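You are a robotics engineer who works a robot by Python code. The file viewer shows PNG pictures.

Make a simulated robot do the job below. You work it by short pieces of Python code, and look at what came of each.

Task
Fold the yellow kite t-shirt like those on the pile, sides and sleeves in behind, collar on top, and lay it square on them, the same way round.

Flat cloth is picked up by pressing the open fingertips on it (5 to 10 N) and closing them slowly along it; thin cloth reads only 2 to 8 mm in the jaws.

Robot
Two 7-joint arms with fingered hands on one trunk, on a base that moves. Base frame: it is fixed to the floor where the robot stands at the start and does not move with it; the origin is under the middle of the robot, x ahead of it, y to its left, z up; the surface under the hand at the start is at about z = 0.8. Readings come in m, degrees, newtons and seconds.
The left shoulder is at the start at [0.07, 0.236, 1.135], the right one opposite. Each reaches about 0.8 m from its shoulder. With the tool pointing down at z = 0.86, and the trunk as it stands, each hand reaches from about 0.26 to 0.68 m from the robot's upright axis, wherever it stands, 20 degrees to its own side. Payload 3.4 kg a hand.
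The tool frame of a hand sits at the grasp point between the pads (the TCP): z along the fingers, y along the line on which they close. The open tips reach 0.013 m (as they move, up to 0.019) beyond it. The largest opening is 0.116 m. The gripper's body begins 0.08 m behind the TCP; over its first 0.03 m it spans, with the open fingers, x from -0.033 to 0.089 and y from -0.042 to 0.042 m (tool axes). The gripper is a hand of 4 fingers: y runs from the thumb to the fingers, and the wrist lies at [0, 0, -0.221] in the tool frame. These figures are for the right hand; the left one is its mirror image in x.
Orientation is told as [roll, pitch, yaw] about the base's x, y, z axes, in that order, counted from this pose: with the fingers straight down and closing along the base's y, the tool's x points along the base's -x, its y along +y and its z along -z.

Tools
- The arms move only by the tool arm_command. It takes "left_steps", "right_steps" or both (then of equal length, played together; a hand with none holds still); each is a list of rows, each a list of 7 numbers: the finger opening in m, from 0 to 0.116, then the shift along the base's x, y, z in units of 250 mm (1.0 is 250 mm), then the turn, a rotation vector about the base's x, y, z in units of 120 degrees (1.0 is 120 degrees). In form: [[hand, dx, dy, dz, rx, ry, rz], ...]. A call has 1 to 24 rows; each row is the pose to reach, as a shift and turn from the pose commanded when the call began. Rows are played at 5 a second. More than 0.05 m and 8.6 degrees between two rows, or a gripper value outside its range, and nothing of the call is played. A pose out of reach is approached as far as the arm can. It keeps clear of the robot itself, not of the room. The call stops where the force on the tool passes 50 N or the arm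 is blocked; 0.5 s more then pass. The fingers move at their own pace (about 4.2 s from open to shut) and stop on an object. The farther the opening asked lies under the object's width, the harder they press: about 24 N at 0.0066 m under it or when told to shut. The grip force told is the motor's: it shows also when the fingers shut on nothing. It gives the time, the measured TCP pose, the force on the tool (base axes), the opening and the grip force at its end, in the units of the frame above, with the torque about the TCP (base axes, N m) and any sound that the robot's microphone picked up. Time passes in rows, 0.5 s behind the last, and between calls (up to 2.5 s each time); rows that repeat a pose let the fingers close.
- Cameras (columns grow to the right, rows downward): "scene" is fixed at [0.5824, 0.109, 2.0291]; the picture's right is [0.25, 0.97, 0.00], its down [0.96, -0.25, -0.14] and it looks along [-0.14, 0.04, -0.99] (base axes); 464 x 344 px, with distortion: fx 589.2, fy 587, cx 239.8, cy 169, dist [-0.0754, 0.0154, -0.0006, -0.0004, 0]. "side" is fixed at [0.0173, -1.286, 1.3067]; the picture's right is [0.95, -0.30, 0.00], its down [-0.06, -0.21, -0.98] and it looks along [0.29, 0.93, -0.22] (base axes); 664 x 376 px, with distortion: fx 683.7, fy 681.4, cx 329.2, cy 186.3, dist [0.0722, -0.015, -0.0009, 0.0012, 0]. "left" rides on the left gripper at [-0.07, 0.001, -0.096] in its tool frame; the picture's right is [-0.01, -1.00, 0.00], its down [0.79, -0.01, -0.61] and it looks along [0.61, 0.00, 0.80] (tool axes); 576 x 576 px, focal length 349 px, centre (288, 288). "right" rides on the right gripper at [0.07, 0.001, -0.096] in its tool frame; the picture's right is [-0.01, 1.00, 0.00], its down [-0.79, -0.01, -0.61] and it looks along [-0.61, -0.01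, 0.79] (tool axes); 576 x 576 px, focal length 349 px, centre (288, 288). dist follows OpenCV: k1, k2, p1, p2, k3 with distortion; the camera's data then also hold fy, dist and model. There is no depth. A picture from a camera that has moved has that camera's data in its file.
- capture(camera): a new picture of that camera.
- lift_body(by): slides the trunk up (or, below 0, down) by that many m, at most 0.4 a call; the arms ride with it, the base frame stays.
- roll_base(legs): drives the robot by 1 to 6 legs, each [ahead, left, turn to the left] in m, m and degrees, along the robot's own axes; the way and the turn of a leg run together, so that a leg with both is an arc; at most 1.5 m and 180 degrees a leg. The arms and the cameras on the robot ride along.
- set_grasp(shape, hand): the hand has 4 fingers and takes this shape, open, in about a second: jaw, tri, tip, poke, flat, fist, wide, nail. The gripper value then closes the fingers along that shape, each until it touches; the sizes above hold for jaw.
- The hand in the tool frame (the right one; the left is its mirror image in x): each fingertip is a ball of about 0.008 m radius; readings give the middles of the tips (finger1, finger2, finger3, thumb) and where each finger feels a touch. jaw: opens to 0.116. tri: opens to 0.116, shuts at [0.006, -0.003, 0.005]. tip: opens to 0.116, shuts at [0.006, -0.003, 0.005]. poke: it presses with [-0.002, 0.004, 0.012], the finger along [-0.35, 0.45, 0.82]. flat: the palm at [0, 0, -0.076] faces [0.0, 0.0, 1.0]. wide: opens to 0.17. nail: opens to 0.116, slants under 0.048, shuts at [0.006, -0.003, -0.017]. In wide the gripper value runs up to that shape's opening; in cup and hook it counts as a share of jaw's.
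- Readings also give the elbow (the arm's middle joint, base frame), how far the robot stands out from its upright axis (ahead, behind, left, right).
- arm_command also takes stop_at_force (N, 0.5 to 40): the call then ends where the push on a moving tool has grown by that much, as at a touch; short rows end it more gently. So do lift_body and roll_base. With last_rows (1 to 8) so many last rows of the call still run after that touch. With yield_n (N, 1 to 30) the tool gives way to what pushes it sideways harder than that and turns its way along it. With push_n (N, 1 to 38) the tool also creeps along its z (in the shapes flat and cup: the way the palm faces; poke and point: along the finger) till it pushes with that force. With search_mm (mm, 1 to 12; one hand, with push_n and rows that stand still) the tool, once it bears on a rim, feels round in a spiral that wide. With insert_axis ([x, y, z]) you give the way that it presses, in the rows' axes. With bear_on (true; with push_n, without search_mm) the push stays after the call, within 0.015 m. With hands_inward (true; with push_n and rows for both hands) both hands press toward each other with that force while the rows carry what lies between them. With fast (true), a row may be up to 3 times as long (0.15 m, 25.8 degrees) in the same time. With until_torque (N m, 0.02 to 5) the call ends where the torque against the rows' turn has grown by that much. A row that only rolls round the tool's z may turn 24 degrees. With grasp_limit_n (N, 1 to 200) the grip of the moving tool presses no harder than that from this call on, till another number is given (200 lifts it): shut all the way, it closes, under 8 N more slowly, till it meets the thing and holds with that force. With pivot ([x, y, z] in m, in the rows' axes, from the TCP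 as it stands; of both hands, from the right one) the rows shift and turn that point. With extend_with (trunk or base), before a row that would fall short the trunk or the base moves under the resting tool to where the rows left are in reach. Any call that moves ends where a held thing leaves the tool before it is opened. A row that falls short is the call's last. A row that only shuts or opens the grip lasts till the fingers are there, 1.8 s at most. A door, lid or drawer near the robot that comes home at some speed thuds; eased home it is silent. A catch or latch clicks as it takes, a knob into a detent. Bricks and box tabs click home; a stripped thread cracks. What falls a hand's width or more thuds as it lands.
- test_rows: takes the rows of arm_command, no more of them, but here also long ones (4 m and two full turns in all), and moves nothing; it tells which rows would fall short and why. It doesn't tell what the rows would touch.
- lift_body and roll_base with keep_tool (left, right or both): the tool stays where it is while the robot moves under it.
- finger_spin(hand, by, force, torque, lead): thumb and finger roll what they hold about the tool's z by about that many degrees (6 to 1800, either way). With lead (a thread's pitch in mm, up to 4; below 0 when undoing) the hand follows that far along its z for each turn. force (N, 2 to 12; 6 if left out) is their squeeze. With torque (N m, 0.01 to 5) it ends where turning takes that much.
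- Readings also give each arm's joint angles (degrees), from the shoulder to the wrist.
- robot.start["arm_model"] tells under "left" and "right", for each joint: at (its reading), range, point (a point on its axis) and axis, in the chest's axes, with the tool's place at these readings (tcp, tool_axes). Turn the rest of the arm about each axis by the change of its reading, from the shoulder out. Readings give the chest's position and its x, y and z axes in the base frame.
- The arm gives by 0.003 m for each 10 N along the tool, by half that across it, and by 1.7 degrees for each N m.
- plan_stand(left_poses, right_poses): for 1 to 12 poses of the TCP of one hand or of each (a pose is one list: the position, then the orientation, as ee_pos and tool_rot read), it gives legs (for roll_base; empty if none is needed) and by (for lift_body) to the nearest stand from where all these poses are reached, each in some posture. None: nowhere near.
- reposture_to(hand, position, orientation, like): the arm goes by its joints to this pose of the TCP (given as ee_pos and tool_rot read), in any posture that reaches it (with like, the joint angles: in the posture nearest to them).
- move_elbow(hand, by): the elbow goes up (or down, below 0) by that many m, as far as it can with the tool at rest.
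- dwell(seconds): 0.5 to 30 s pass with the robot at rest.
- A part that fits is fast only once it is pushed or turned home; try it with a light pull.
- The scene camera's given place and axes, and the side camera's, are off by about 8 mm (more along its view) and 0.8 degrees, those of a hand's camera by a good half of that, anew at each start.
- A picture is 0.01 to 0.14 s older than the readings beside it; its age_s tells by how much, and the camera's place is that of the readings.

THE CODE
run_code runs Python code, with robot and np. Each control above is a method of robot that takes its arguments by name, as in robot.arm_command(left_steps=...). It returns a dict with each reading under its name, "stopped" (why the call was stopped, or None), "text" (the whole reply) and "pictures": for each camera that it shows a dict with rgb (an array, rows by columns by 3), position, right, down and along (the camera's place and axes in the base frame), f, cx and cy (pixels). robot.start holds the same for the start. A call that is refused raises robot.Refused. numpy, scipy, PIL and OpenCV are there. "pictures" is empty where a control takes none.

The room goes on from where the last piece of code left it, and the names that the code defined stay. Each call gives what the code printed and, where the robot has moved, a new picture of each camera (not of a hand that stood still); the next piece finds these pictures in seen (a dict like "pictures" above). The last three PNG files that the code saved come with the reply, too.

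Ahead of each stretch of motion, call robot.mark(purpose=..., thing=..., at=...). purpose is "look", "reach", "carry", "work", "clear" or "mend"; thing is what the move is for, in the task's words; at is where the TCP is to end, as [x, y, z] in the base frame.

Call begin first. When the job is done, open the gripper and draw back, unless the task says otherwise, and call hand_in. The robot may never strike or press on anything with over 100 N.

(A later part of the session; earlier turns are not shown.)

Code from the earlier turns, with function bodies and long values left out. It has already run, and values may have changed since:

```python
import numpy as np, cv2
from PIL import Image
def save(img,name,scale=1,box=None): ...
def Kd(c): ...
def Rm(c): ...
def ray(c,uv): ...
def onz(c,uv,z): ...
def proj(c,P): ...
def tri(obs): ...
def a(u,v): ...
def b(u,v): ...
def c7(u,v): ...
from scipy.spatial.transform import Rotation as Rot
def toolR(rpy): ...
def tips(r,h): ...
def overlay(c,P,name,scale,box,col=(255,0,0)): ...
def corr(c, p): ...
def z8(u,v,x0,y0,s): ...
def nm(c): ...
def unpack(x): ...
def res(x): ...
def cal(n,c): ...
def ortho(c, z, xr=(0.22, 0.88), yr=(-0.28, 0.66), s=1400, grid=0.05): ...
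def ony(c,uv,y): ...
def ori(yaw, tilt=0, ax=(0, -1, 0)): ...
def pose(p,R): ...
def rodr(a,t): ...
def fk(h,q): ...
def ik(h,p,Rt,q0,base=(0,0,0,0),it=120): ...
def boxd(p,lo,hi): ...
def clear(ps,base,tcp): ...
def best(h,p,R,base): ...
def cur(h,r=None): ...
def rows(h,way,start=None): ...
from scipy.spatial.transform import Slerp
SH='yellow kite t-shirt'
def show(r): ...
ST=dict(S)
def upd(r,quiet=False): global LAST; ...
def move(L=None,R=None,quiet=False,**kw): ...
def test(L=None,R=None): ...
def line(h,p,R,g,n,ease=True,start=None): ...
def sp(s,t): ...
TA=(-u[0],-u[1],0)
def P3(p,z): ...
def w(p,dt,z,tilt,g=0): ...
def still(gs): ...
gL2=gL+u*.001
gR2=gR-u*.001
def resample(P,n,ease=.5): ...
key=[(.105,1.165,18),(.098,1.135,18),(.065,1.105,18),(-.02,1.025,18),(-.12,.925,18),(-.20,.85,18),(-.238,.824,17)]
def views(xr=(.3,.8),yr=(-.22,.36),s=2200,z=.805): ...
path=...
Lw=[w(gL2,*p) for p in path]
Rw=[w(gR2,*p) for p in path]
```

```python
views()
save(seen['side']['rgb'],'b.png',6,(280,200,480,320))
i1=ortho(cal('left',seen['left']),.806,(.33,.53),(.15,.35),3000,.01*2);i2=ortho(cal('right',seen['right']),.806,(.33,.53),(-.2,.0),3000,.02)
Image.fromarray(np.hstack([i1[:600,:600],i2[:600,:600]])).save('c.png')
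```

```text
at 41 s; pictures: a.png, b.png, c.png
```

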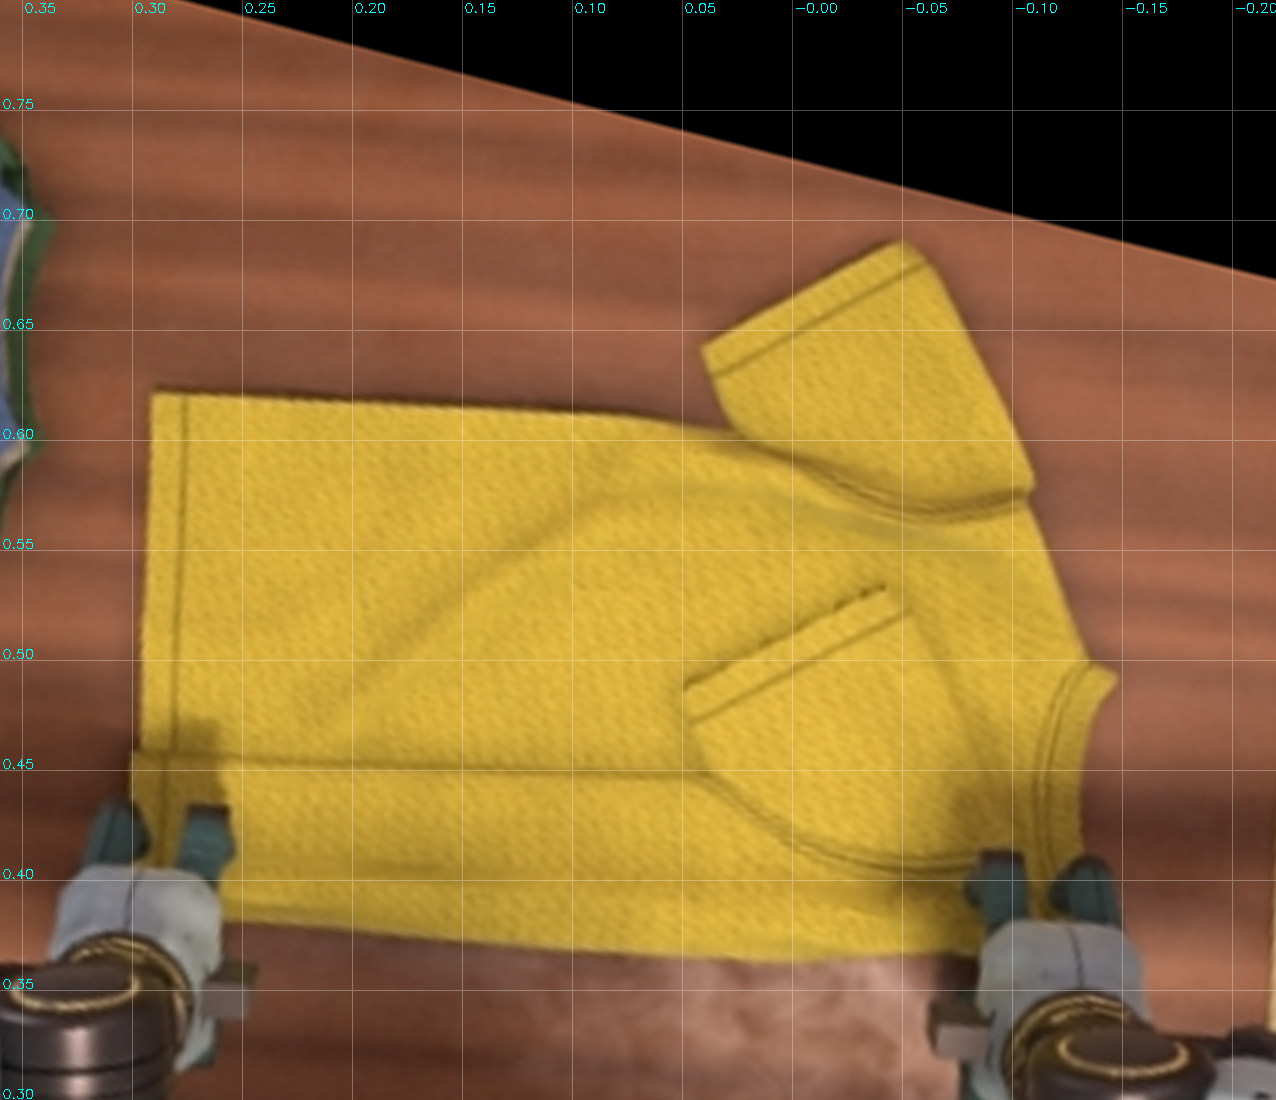

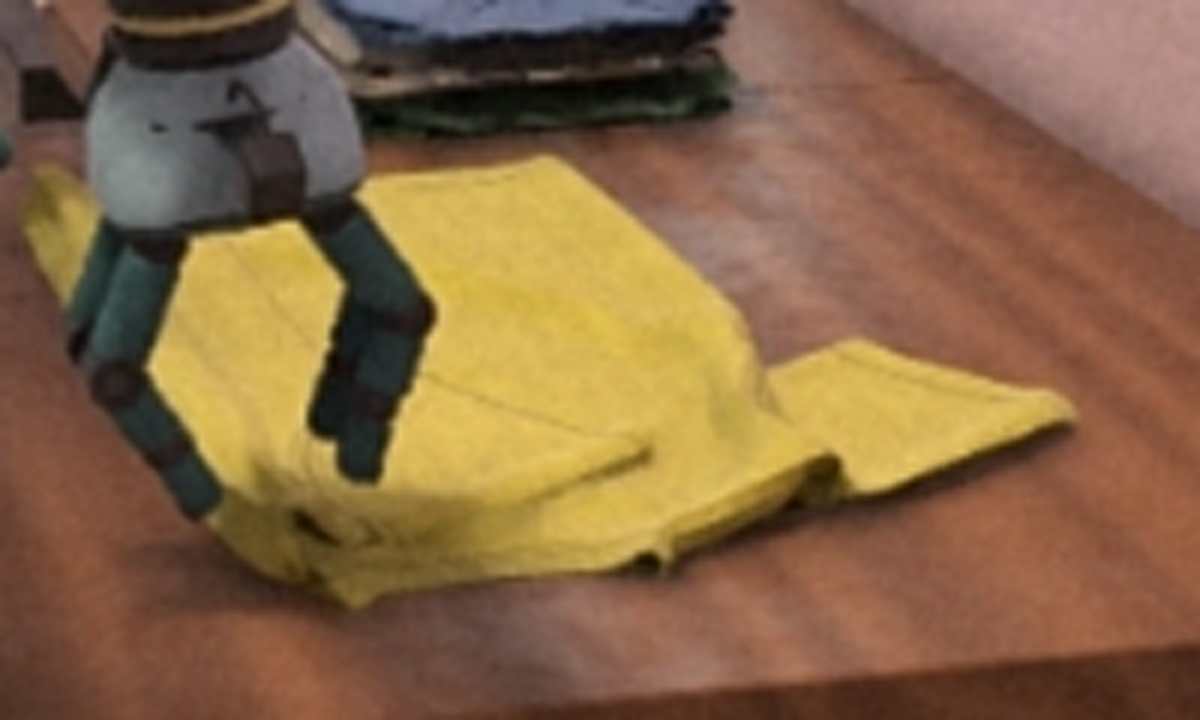

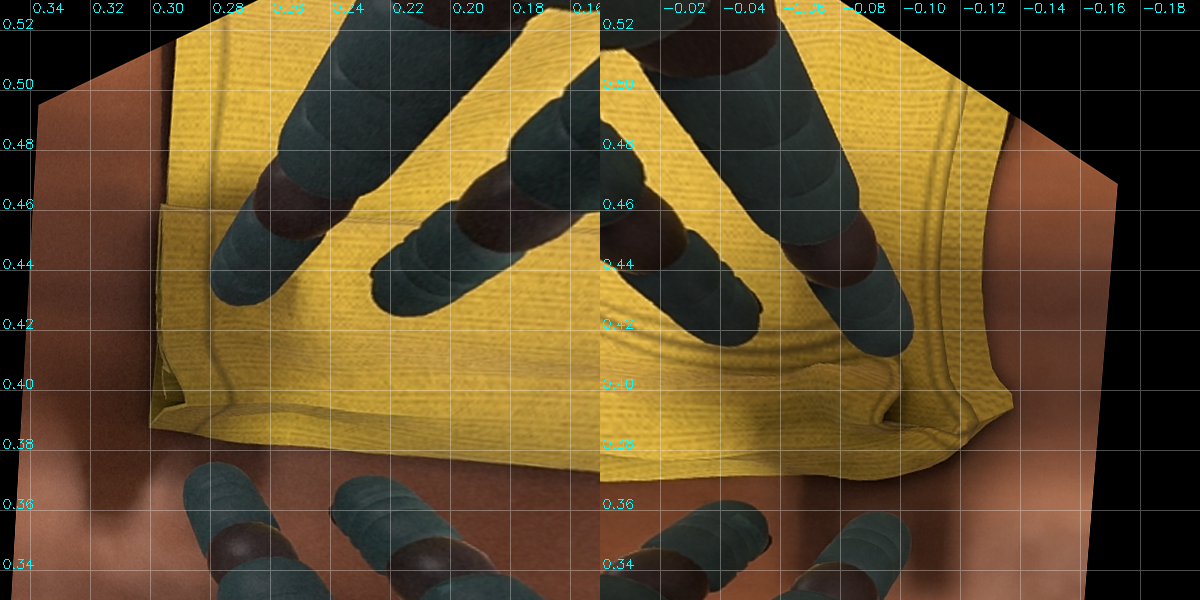

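```python
from scipy.interpolate import PchipInterpolator
def spline(h,keys,n,ease=.5,start=None,g0=None,ts=None):
    # keys: list of (g,pos,Rot); smooth path from the present pose through them
    p0,Ra=start or cur(h)
    Ps=np.array([p0]+[k[1] for k in keys]);Rs=Rot.concatenate([Ra]+[k[2] for k in keys]);gs=[keys[0][0] if g0 is None else g0]+[k[0] for k in keys]
    if ts is None:
        d=np.linalg.norm(np.diff(Ps,axis=0),axis=1)+.05*np.array([(Rs[i+1]*Rs[i].inv()).magnitude() for i in range(len(keys))])+1e-5
        ts=np.r_[0,np.cumsum(d)]/d.sum()
    f=np.arange(1,n+1)/n;f=np.clip((1-ease)*f+ease*(1-np.cos(np.pi*f))/2,0,1);ts=np.array(ts,float);ts[-1]=1
    return list(zip(np.interp(f,ts,gs),PchipInterpolator(ts,Ps)(f),Slerp(ts,Rs)(f)))
def ok(L=None,R=None):
    a_={}
    if L: a_['left_steps']=rows('left',L)
    if R: a_['right_steps']=rows('right',R)
    t=robot.test_rows(**a_)['text'];good='every row is in reach' in t
    if not good: print('\n'.join(l for l in t.split('\n') if 'fingertips at' not in l))
    return good
hL=np.array([.592,.263]);hR=np.array([.644,-.030])
Lw=spline('left',[(.034,(.415,.274,.875),ori(87,3,TA)),(.034,(.52,.268,.89),ori(88)),(.034,(.585,.264,.86),ori(88)),(.034,(*hL,.83),ori(88))],16)
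Rw=spline('right',[(.038,(.40,-.09,.872),ori(88,3,TA)),(.038,(.53,-.06,.89),ori(104)),(.038,(.635,-.033,.86),ori(117)),(.038,(*hR,.83),ori(118))],16)
if ok(Lw,Rw):
    robot.mark(purpose='reach',thing='far side and sleeve of the '+SH,at=[.644,-.03,.815])
    r=move(Lw,Rw)
```

```text
t 44.8 stopped None base [0.1026, 0.1022, 0.1] trunk [0.105, 0.0989, 1.2146]
  left [0.5922, 0.2635, 0.8293] [-0.2, -0.2, 88.1] F [-0.1, -0.3, 0.3] w 0.0337 gf 0.0 q [  84.   36. -111.   89.  -95.   65.   54.]
  right [0.6444, -0.0294, 0.83] [-0.2, 0.0, 117.7] F [0.1, -0.1, -0.4] w 0.0374 gf 0.0 q [  81.   23. -107.   69.  -90.   68.   20.]
at 45 s; pictures: scene, right, left, side
```

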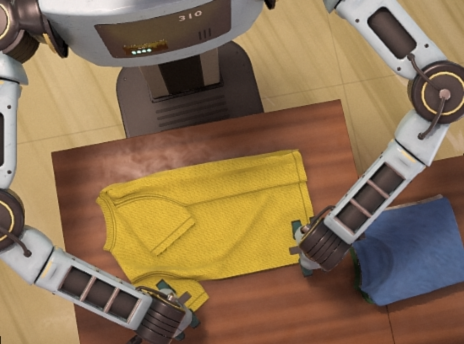

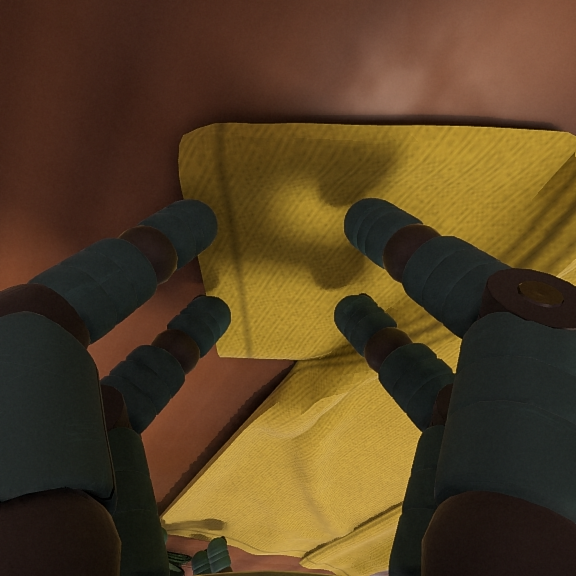

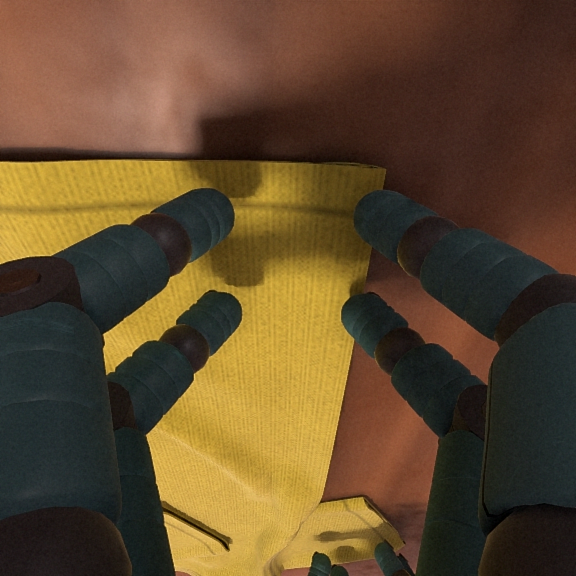

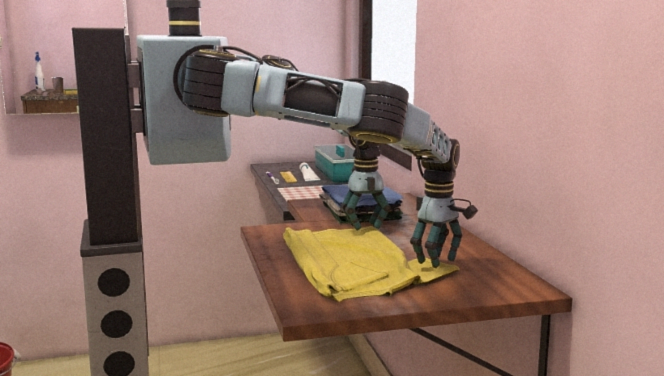

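```python
def landing(h,z=.803):
    T_=tips(ST,h).copy();T_[:,2]=z
    return overlay(cal(h,seen[h]),T_,None,2,(130,100,450,400))
Image.fromarray(np.hstack([landing('left'),landing('right')])).save('b.png')
views()
```

```text
at 45 s; pictures: b.png, a.png
```

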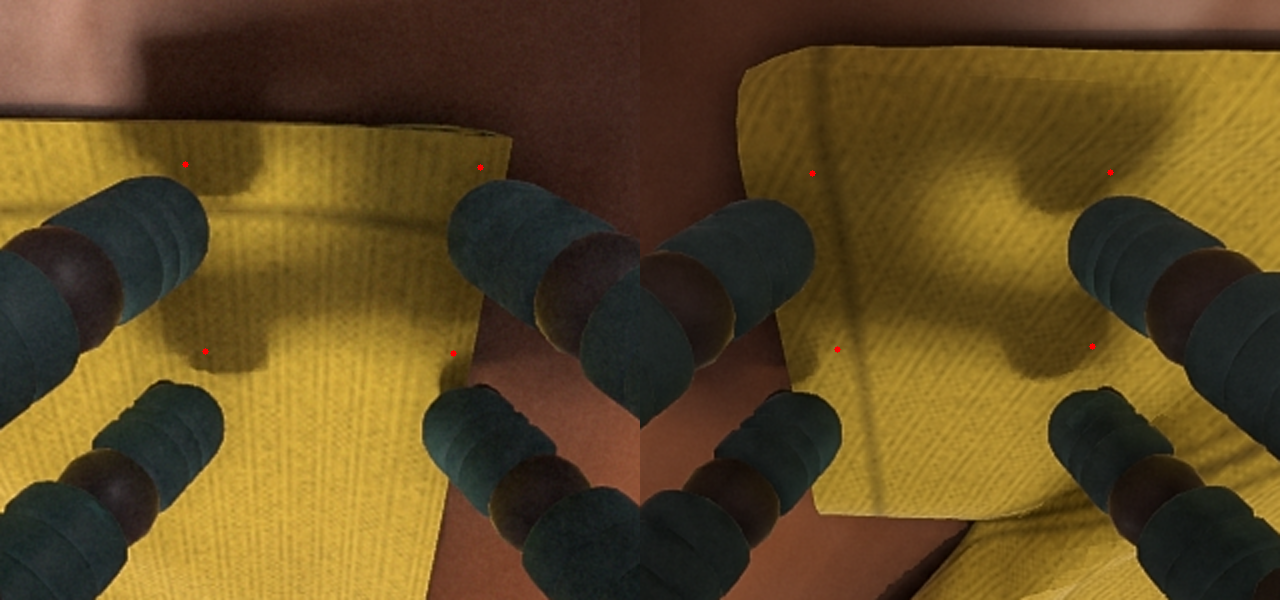

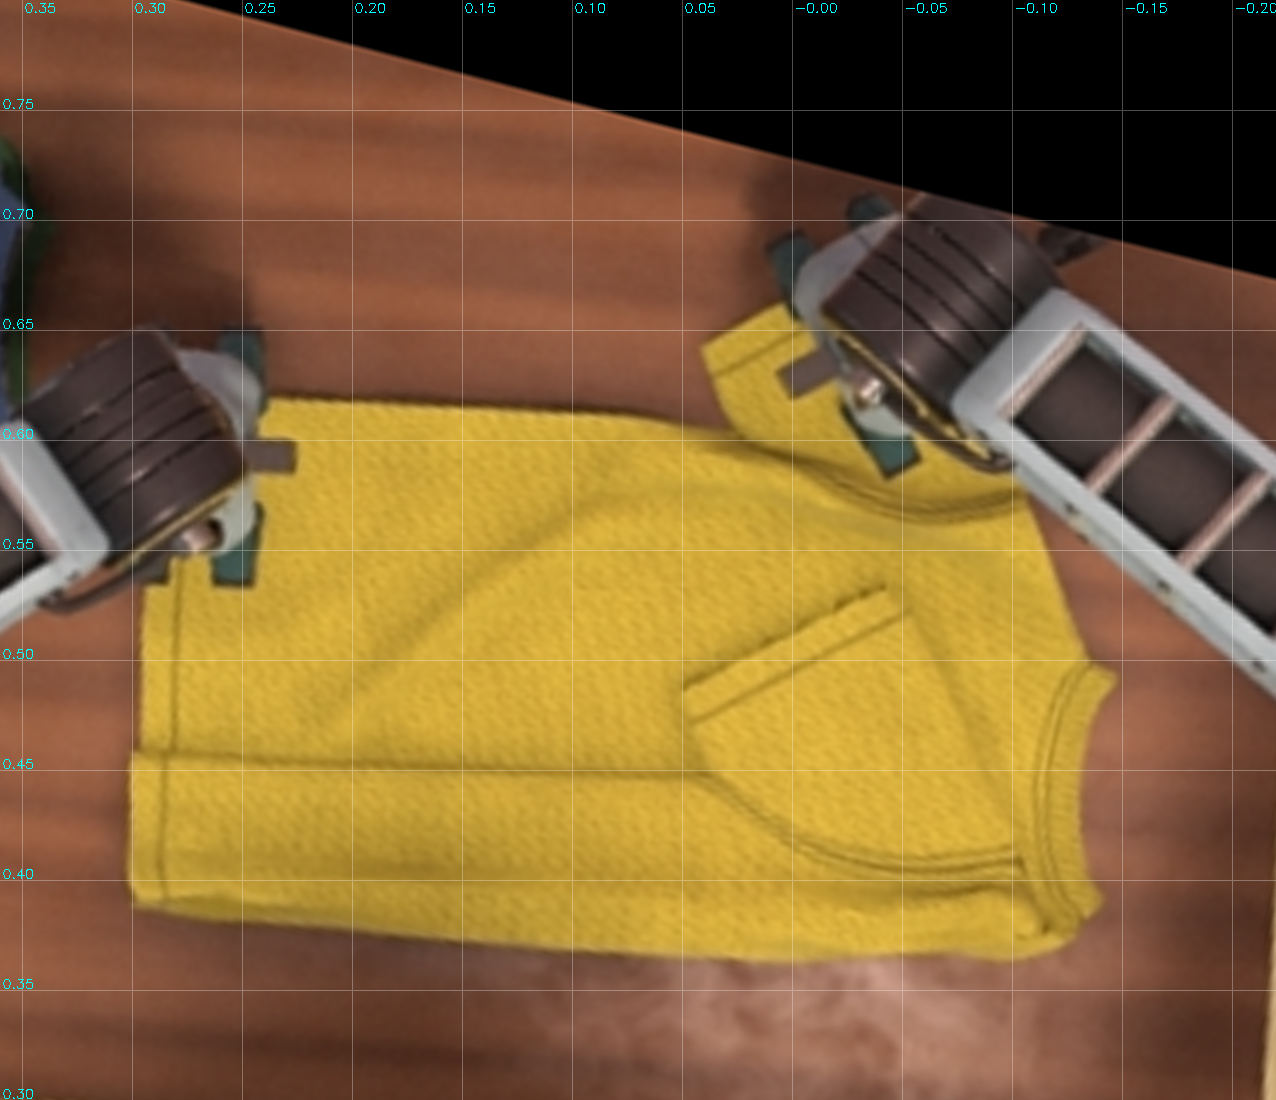

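```python
robot.mark(purpose='work',thing='far side and sleeve of the '+SH,at=[.646,-.028,.814])
def pinch_rows(g,d,nh=7,nc=8):
    d=np.array(d)/.25
    out=[[g,*(d*.5),0,0,0]]+[[g,*d,0,0,0]]*nh
    out+=[[x,*d,0,0,0] for x in list(np.linspace(g-.004,0,nc))+[0,0]]
    return [list(map(float,o)) for o in out]
r=upd(robot.arm_command(left_steps=pinch_rows(.034,(0,0,-.005)),right_steps=pinch_rows(.038,(.002,.002,-.006)),push_n=7))
```

```text
t 50.8 stopped None base [0.1027, 0.1023, 0.1] trunk [0.1033, 0.099, 1.2146]
  left [0.5915, 0.2631, 0.8133] [-0.4, -0.1, 88.2] F [0.6, 1.0, 7.5] w 0.0102 gf 24.2 q [  82.   35. -112.   87.  -96.   64.   53.]
  right [0.6461, -0.0274, 0.8129] [-0.3, 0.0, 117.7] F [0.7, 0.2, 6.8] w 0.0112 gf 24.2 q [  79.   21. -107.   65.  -91.   66.   18.]
at 51 s; pictures: scene, right, left, side
```

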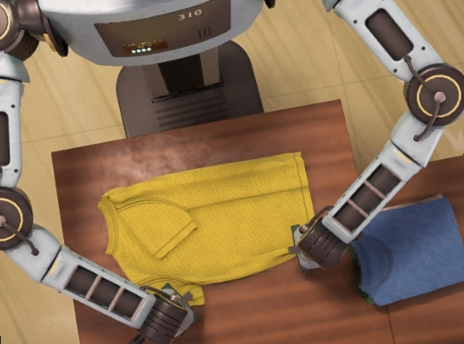

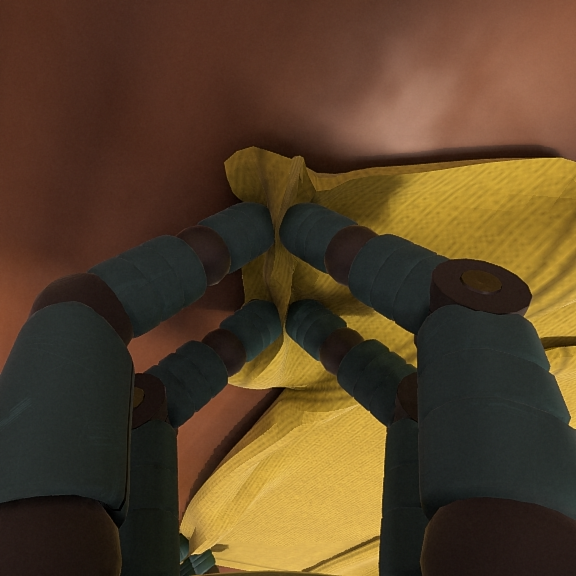

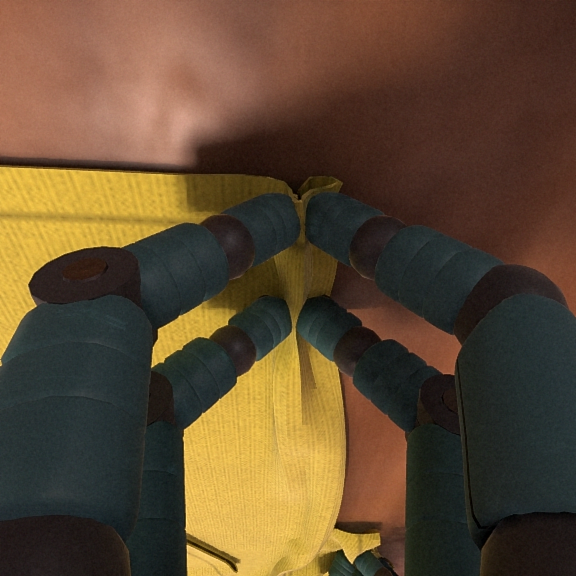

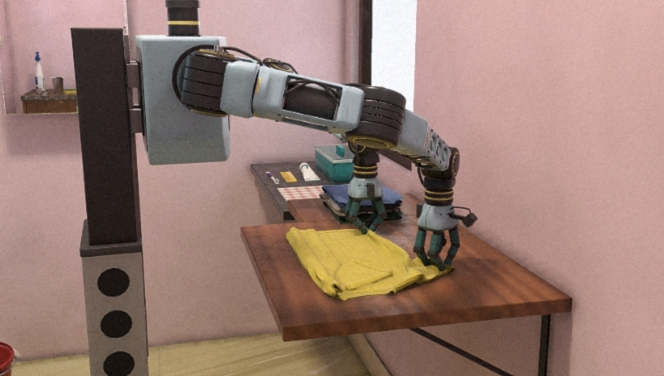

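```python
views()
```

```text
at 51 s; pictures: a.png
```

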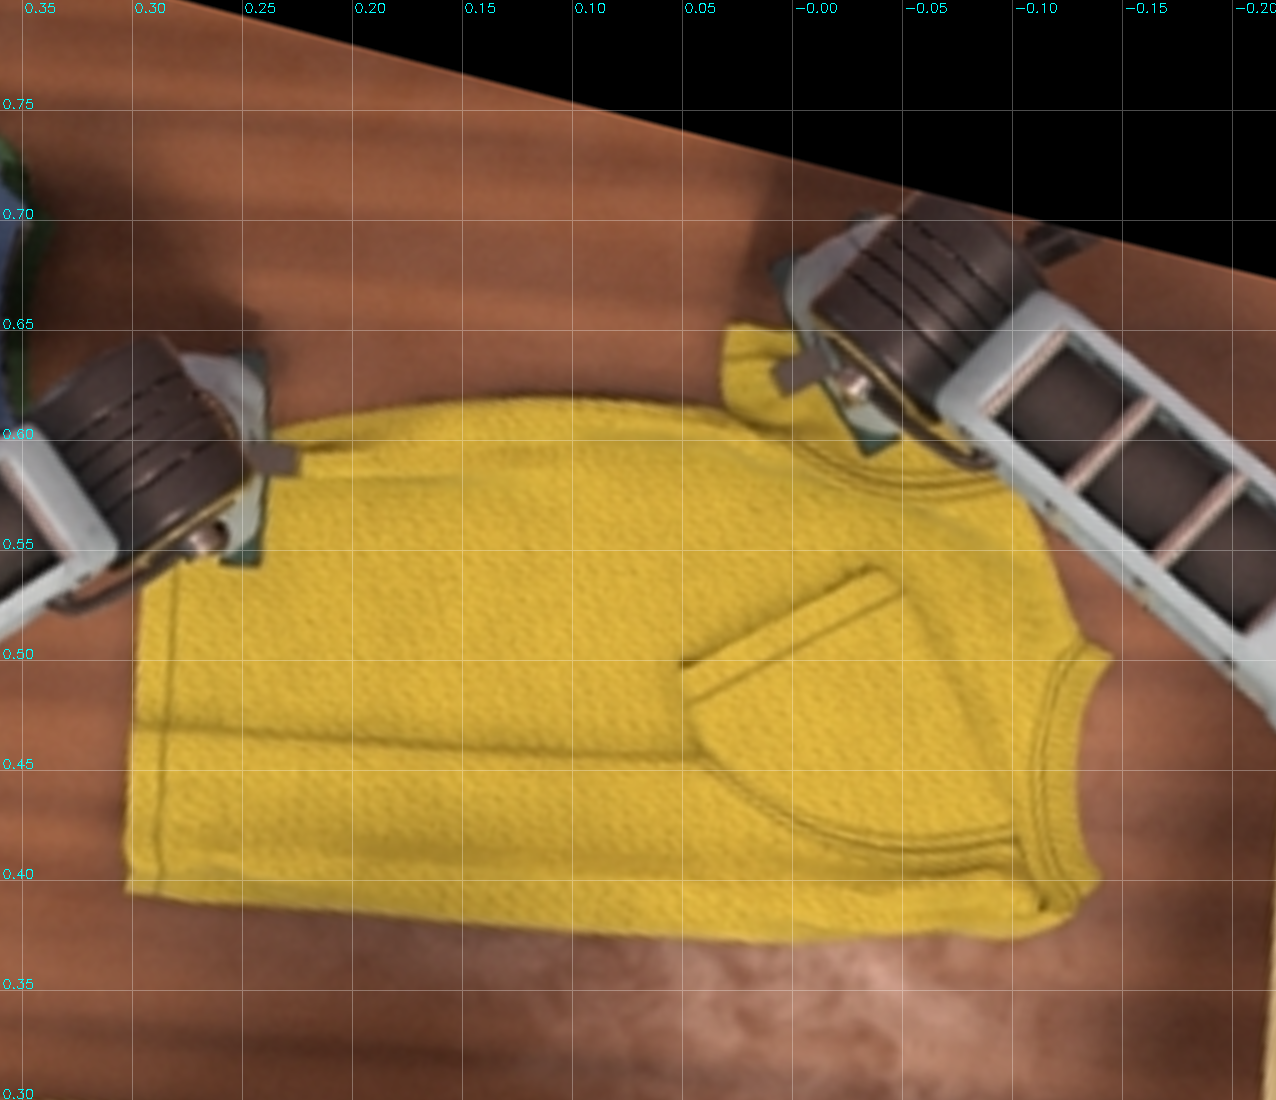

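```python
def eu(yaw,tilt=0,pitch=0): return Rot.from_euler('xyz',[-tilt,pitch,yaw],degrees=True)
def arc(p0,p1,hgt,n,ease=.5):
    f=np.arange(1,n+1)/n;f=(1-ease)*f+ease*(1-np.cos(np.pi*f))/2
    th=np.pi*f;s_=.7*(1-np.cos(th))/2+.3*f
    P_=np.array(p0)+np.outer(s_,np.array(p1)-np.array(p0));P_[:,2]+=hgt*np.sin(th)
    return P_,f,s_
n=20
PL,f,s_=arc(cur('left')[0],(.534,.265,.833),.030,n)
PR,f,s_=arc(cur('right')[0],(.464,-.023,.838),.082,n)
Lw=[(0,p,eu(88,20*x)) for p,x in zip(PL,f)]
Rw=[(0,p,eu(117.7-54*y_,20*x)) for p,x,y_ in zip(PR,f,s_)]
if ok(Lw,Rw):
    robot.mark(purpose='work',thing='far side and sleeve of the '+SH,at=list(map(float,PR[-1])))
    r=move(Lw,Rw)
```

```text
t 55.4 stopped None base [0.1027, 0.1023, 0.1] trunk [0.104, 0.0991, 1.2155]
  left [0.5341, 0.2655, 0.8303] [-19.5, 0.1, 88.0] F [-0.4, -0.5, -0.2] w 0.0099 gf 24.0 q [  83.   49. -117.  119. -133.   61.   84.]
  right [0.4634, -0.0229, 0.8355] [-19.7, 0.4, 63.9] F [0.7, -0.6, -0.5] w 0.0109 gf 23.7 q [  82.   34. -118.  125. -132.   81.  128.]
at 55 s; pictures: scene, right, left, side
```

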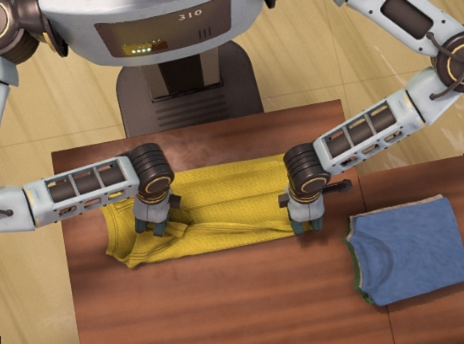

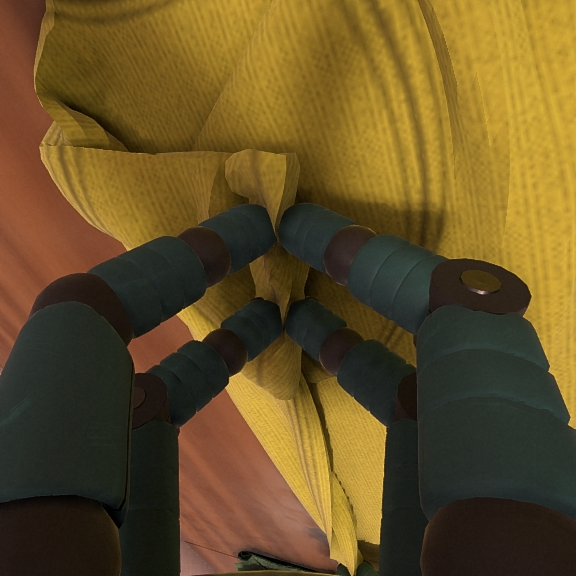

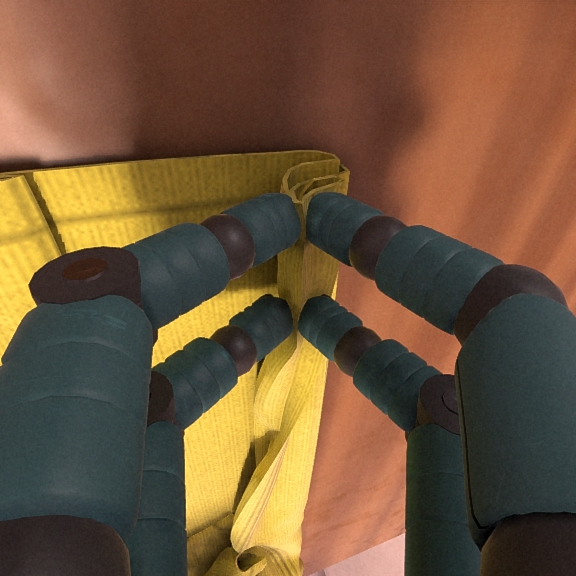

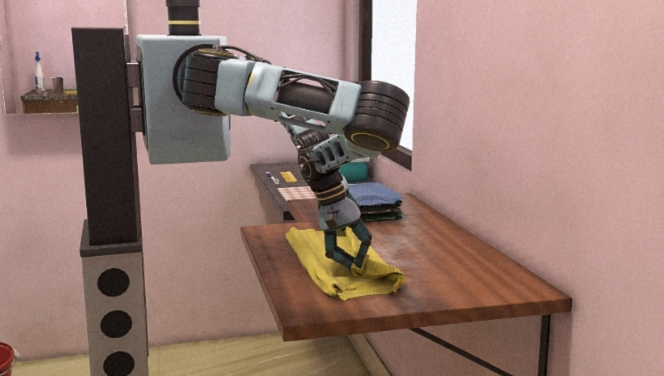

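```python
views(z=.81)
save(seen['side']['rgb'],'b.png',6,(270,200,470,320))
```

```text
at 55 s; pictures: a.png, b.png
```

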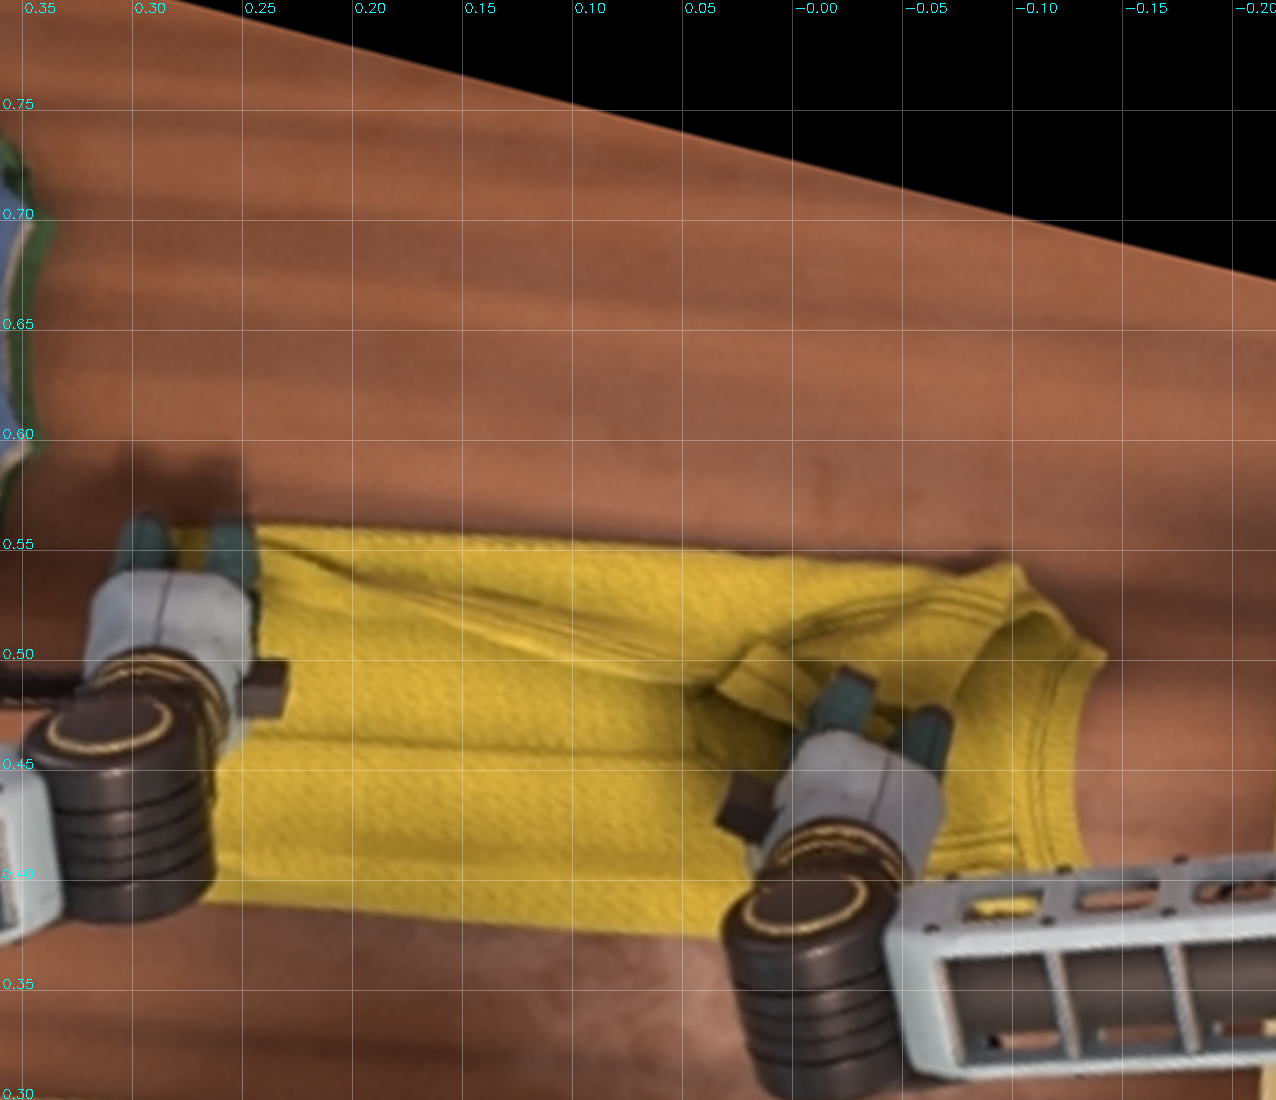

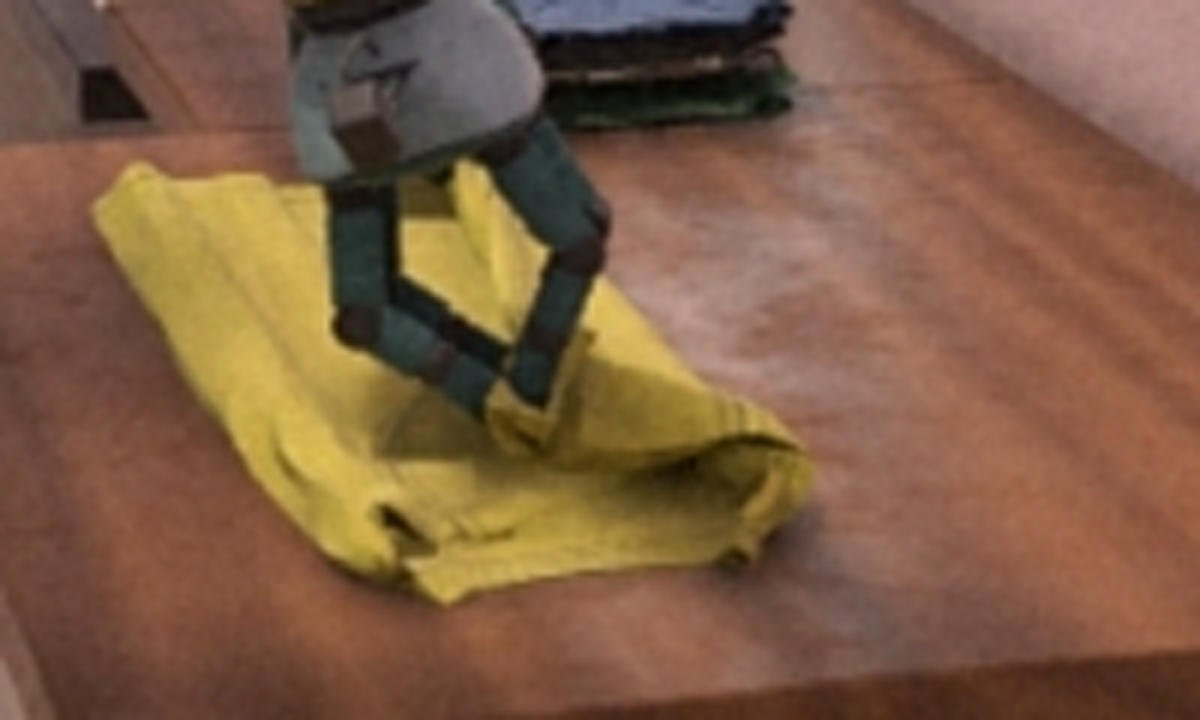

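```python
pl,_=cur('left');pr,_=cur('right')
Ld=[(0,-.006,.001,21),(0,-.013,.001,22),(0,-.019,0,23),(0,-.021,-.001,24),(.014,-.021,-.001,24),(.021,-.021,0,24),(.028,-.022,.002,24),(.035,-.023,.006,23),(.04,-.024,.014,21),(.04,-.025,.028,17),(.04,-.025,.046,12),(.04,-.022,.064,7),(.04,-.018,.078,3)]
Rd=[(0,0,0,20),(0,0,0,20),(0,0,0,20),(0,0,0,20),(.014,0,0,20),(.021,0,.001,20),(.028,-.001,.003,20),(.035,-.002,.007,19),(.04,-.004,.015,18),(.04,-.006,.029,15),(.04,-.007,.046,11),(.04,-.006,.062,6),(.04,-.004,.074,2)]
Lw=[(g,pl+[dx,0,dz],eu(88,t)) for g,dx,dz,t in Ld];Rw=[(g,pr+[dx,0,dz],eu(64,t)) for g,dx,dz,t in Rd]
if ok(Lw,Rw):
    robot.mark(purpose='work',thing='far side of the '+SH,at=list(map(float,Lw[3][1])))
    r=move(Lw[:4],Rw[:4])
    robot.mark(purpose='clear',thing=SH,at=list(map(float,Lw[-1][1])))
    r=move(Lw[4:],Rw[4:])
```

```text
t 56.5 stopped None base [0.1027, 0.1022, 0.1] trunk [0.1038, 0.099, 1.2148]
  left [0.5131, 0.265, 0.8298] [-24.1, -0.3, 88.1] F [-0.4, -0.3, 0.2] w 0.0099 gf 23.7 q [  82.   51. -120.  126. -144.   64.   93.]
  right [0.4633, -0.0228, 0.8357] [-20.0, -0.2, 64.0] F [1.3, -0.6, -1.7] w 0.0109 gf 23.8 q [  82.   34. -118.  126. -133.   81.  129.]
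t 58.9 stopped None base [0.1026, 0.1023, 0.1] trunk [0.104, 0.0988, 1.2147]
  left [0.5162, 0.265, 0.9082] [-3.1, 0.4, 87.9] F [-0.3, 0.1, -0.4] w 0.0401 gf 0.0 q [  95.   50. -111.  118.  -99.   72.   67.]
  right [0.4597, -0.0232, 0.9095] [-1.8, 0.0, 64.0] F [0.4, 0.6, -0.6] w 0.0381 gf 0.0 q [  90.   44. -106.  126. -102.   78.  109.]
at 59 s; pictures: scene, right, left, side
```

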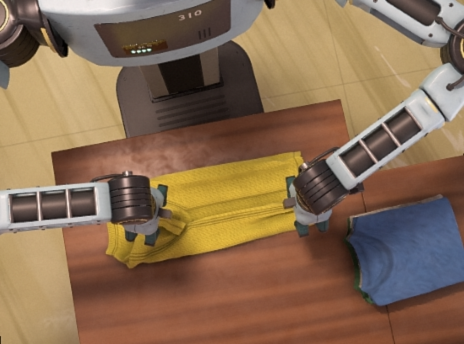

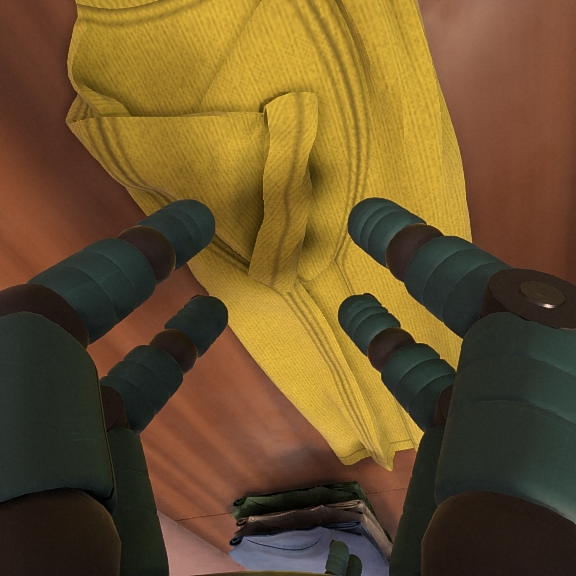

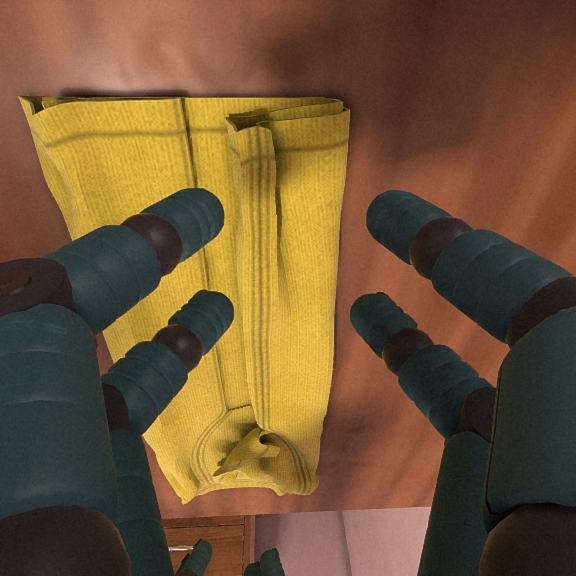

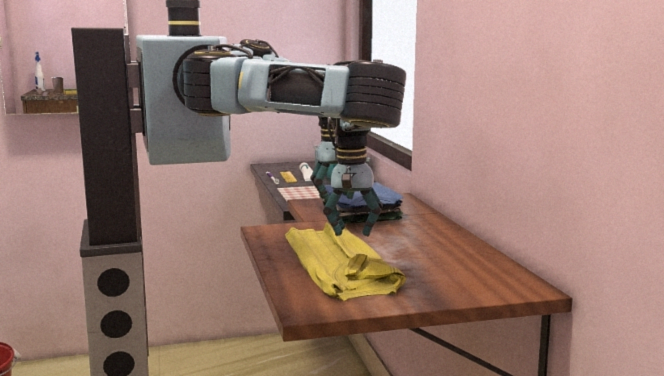

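```python
views(z=.81)
save(seen['side']['rgb'],'b.png',8,(270,210,430,310))
save(seen['left']['rgb'],'c.png',3,(0,70,400,520))
```

```text
at 59 s; pictures: a.png, b.png, c.png
```

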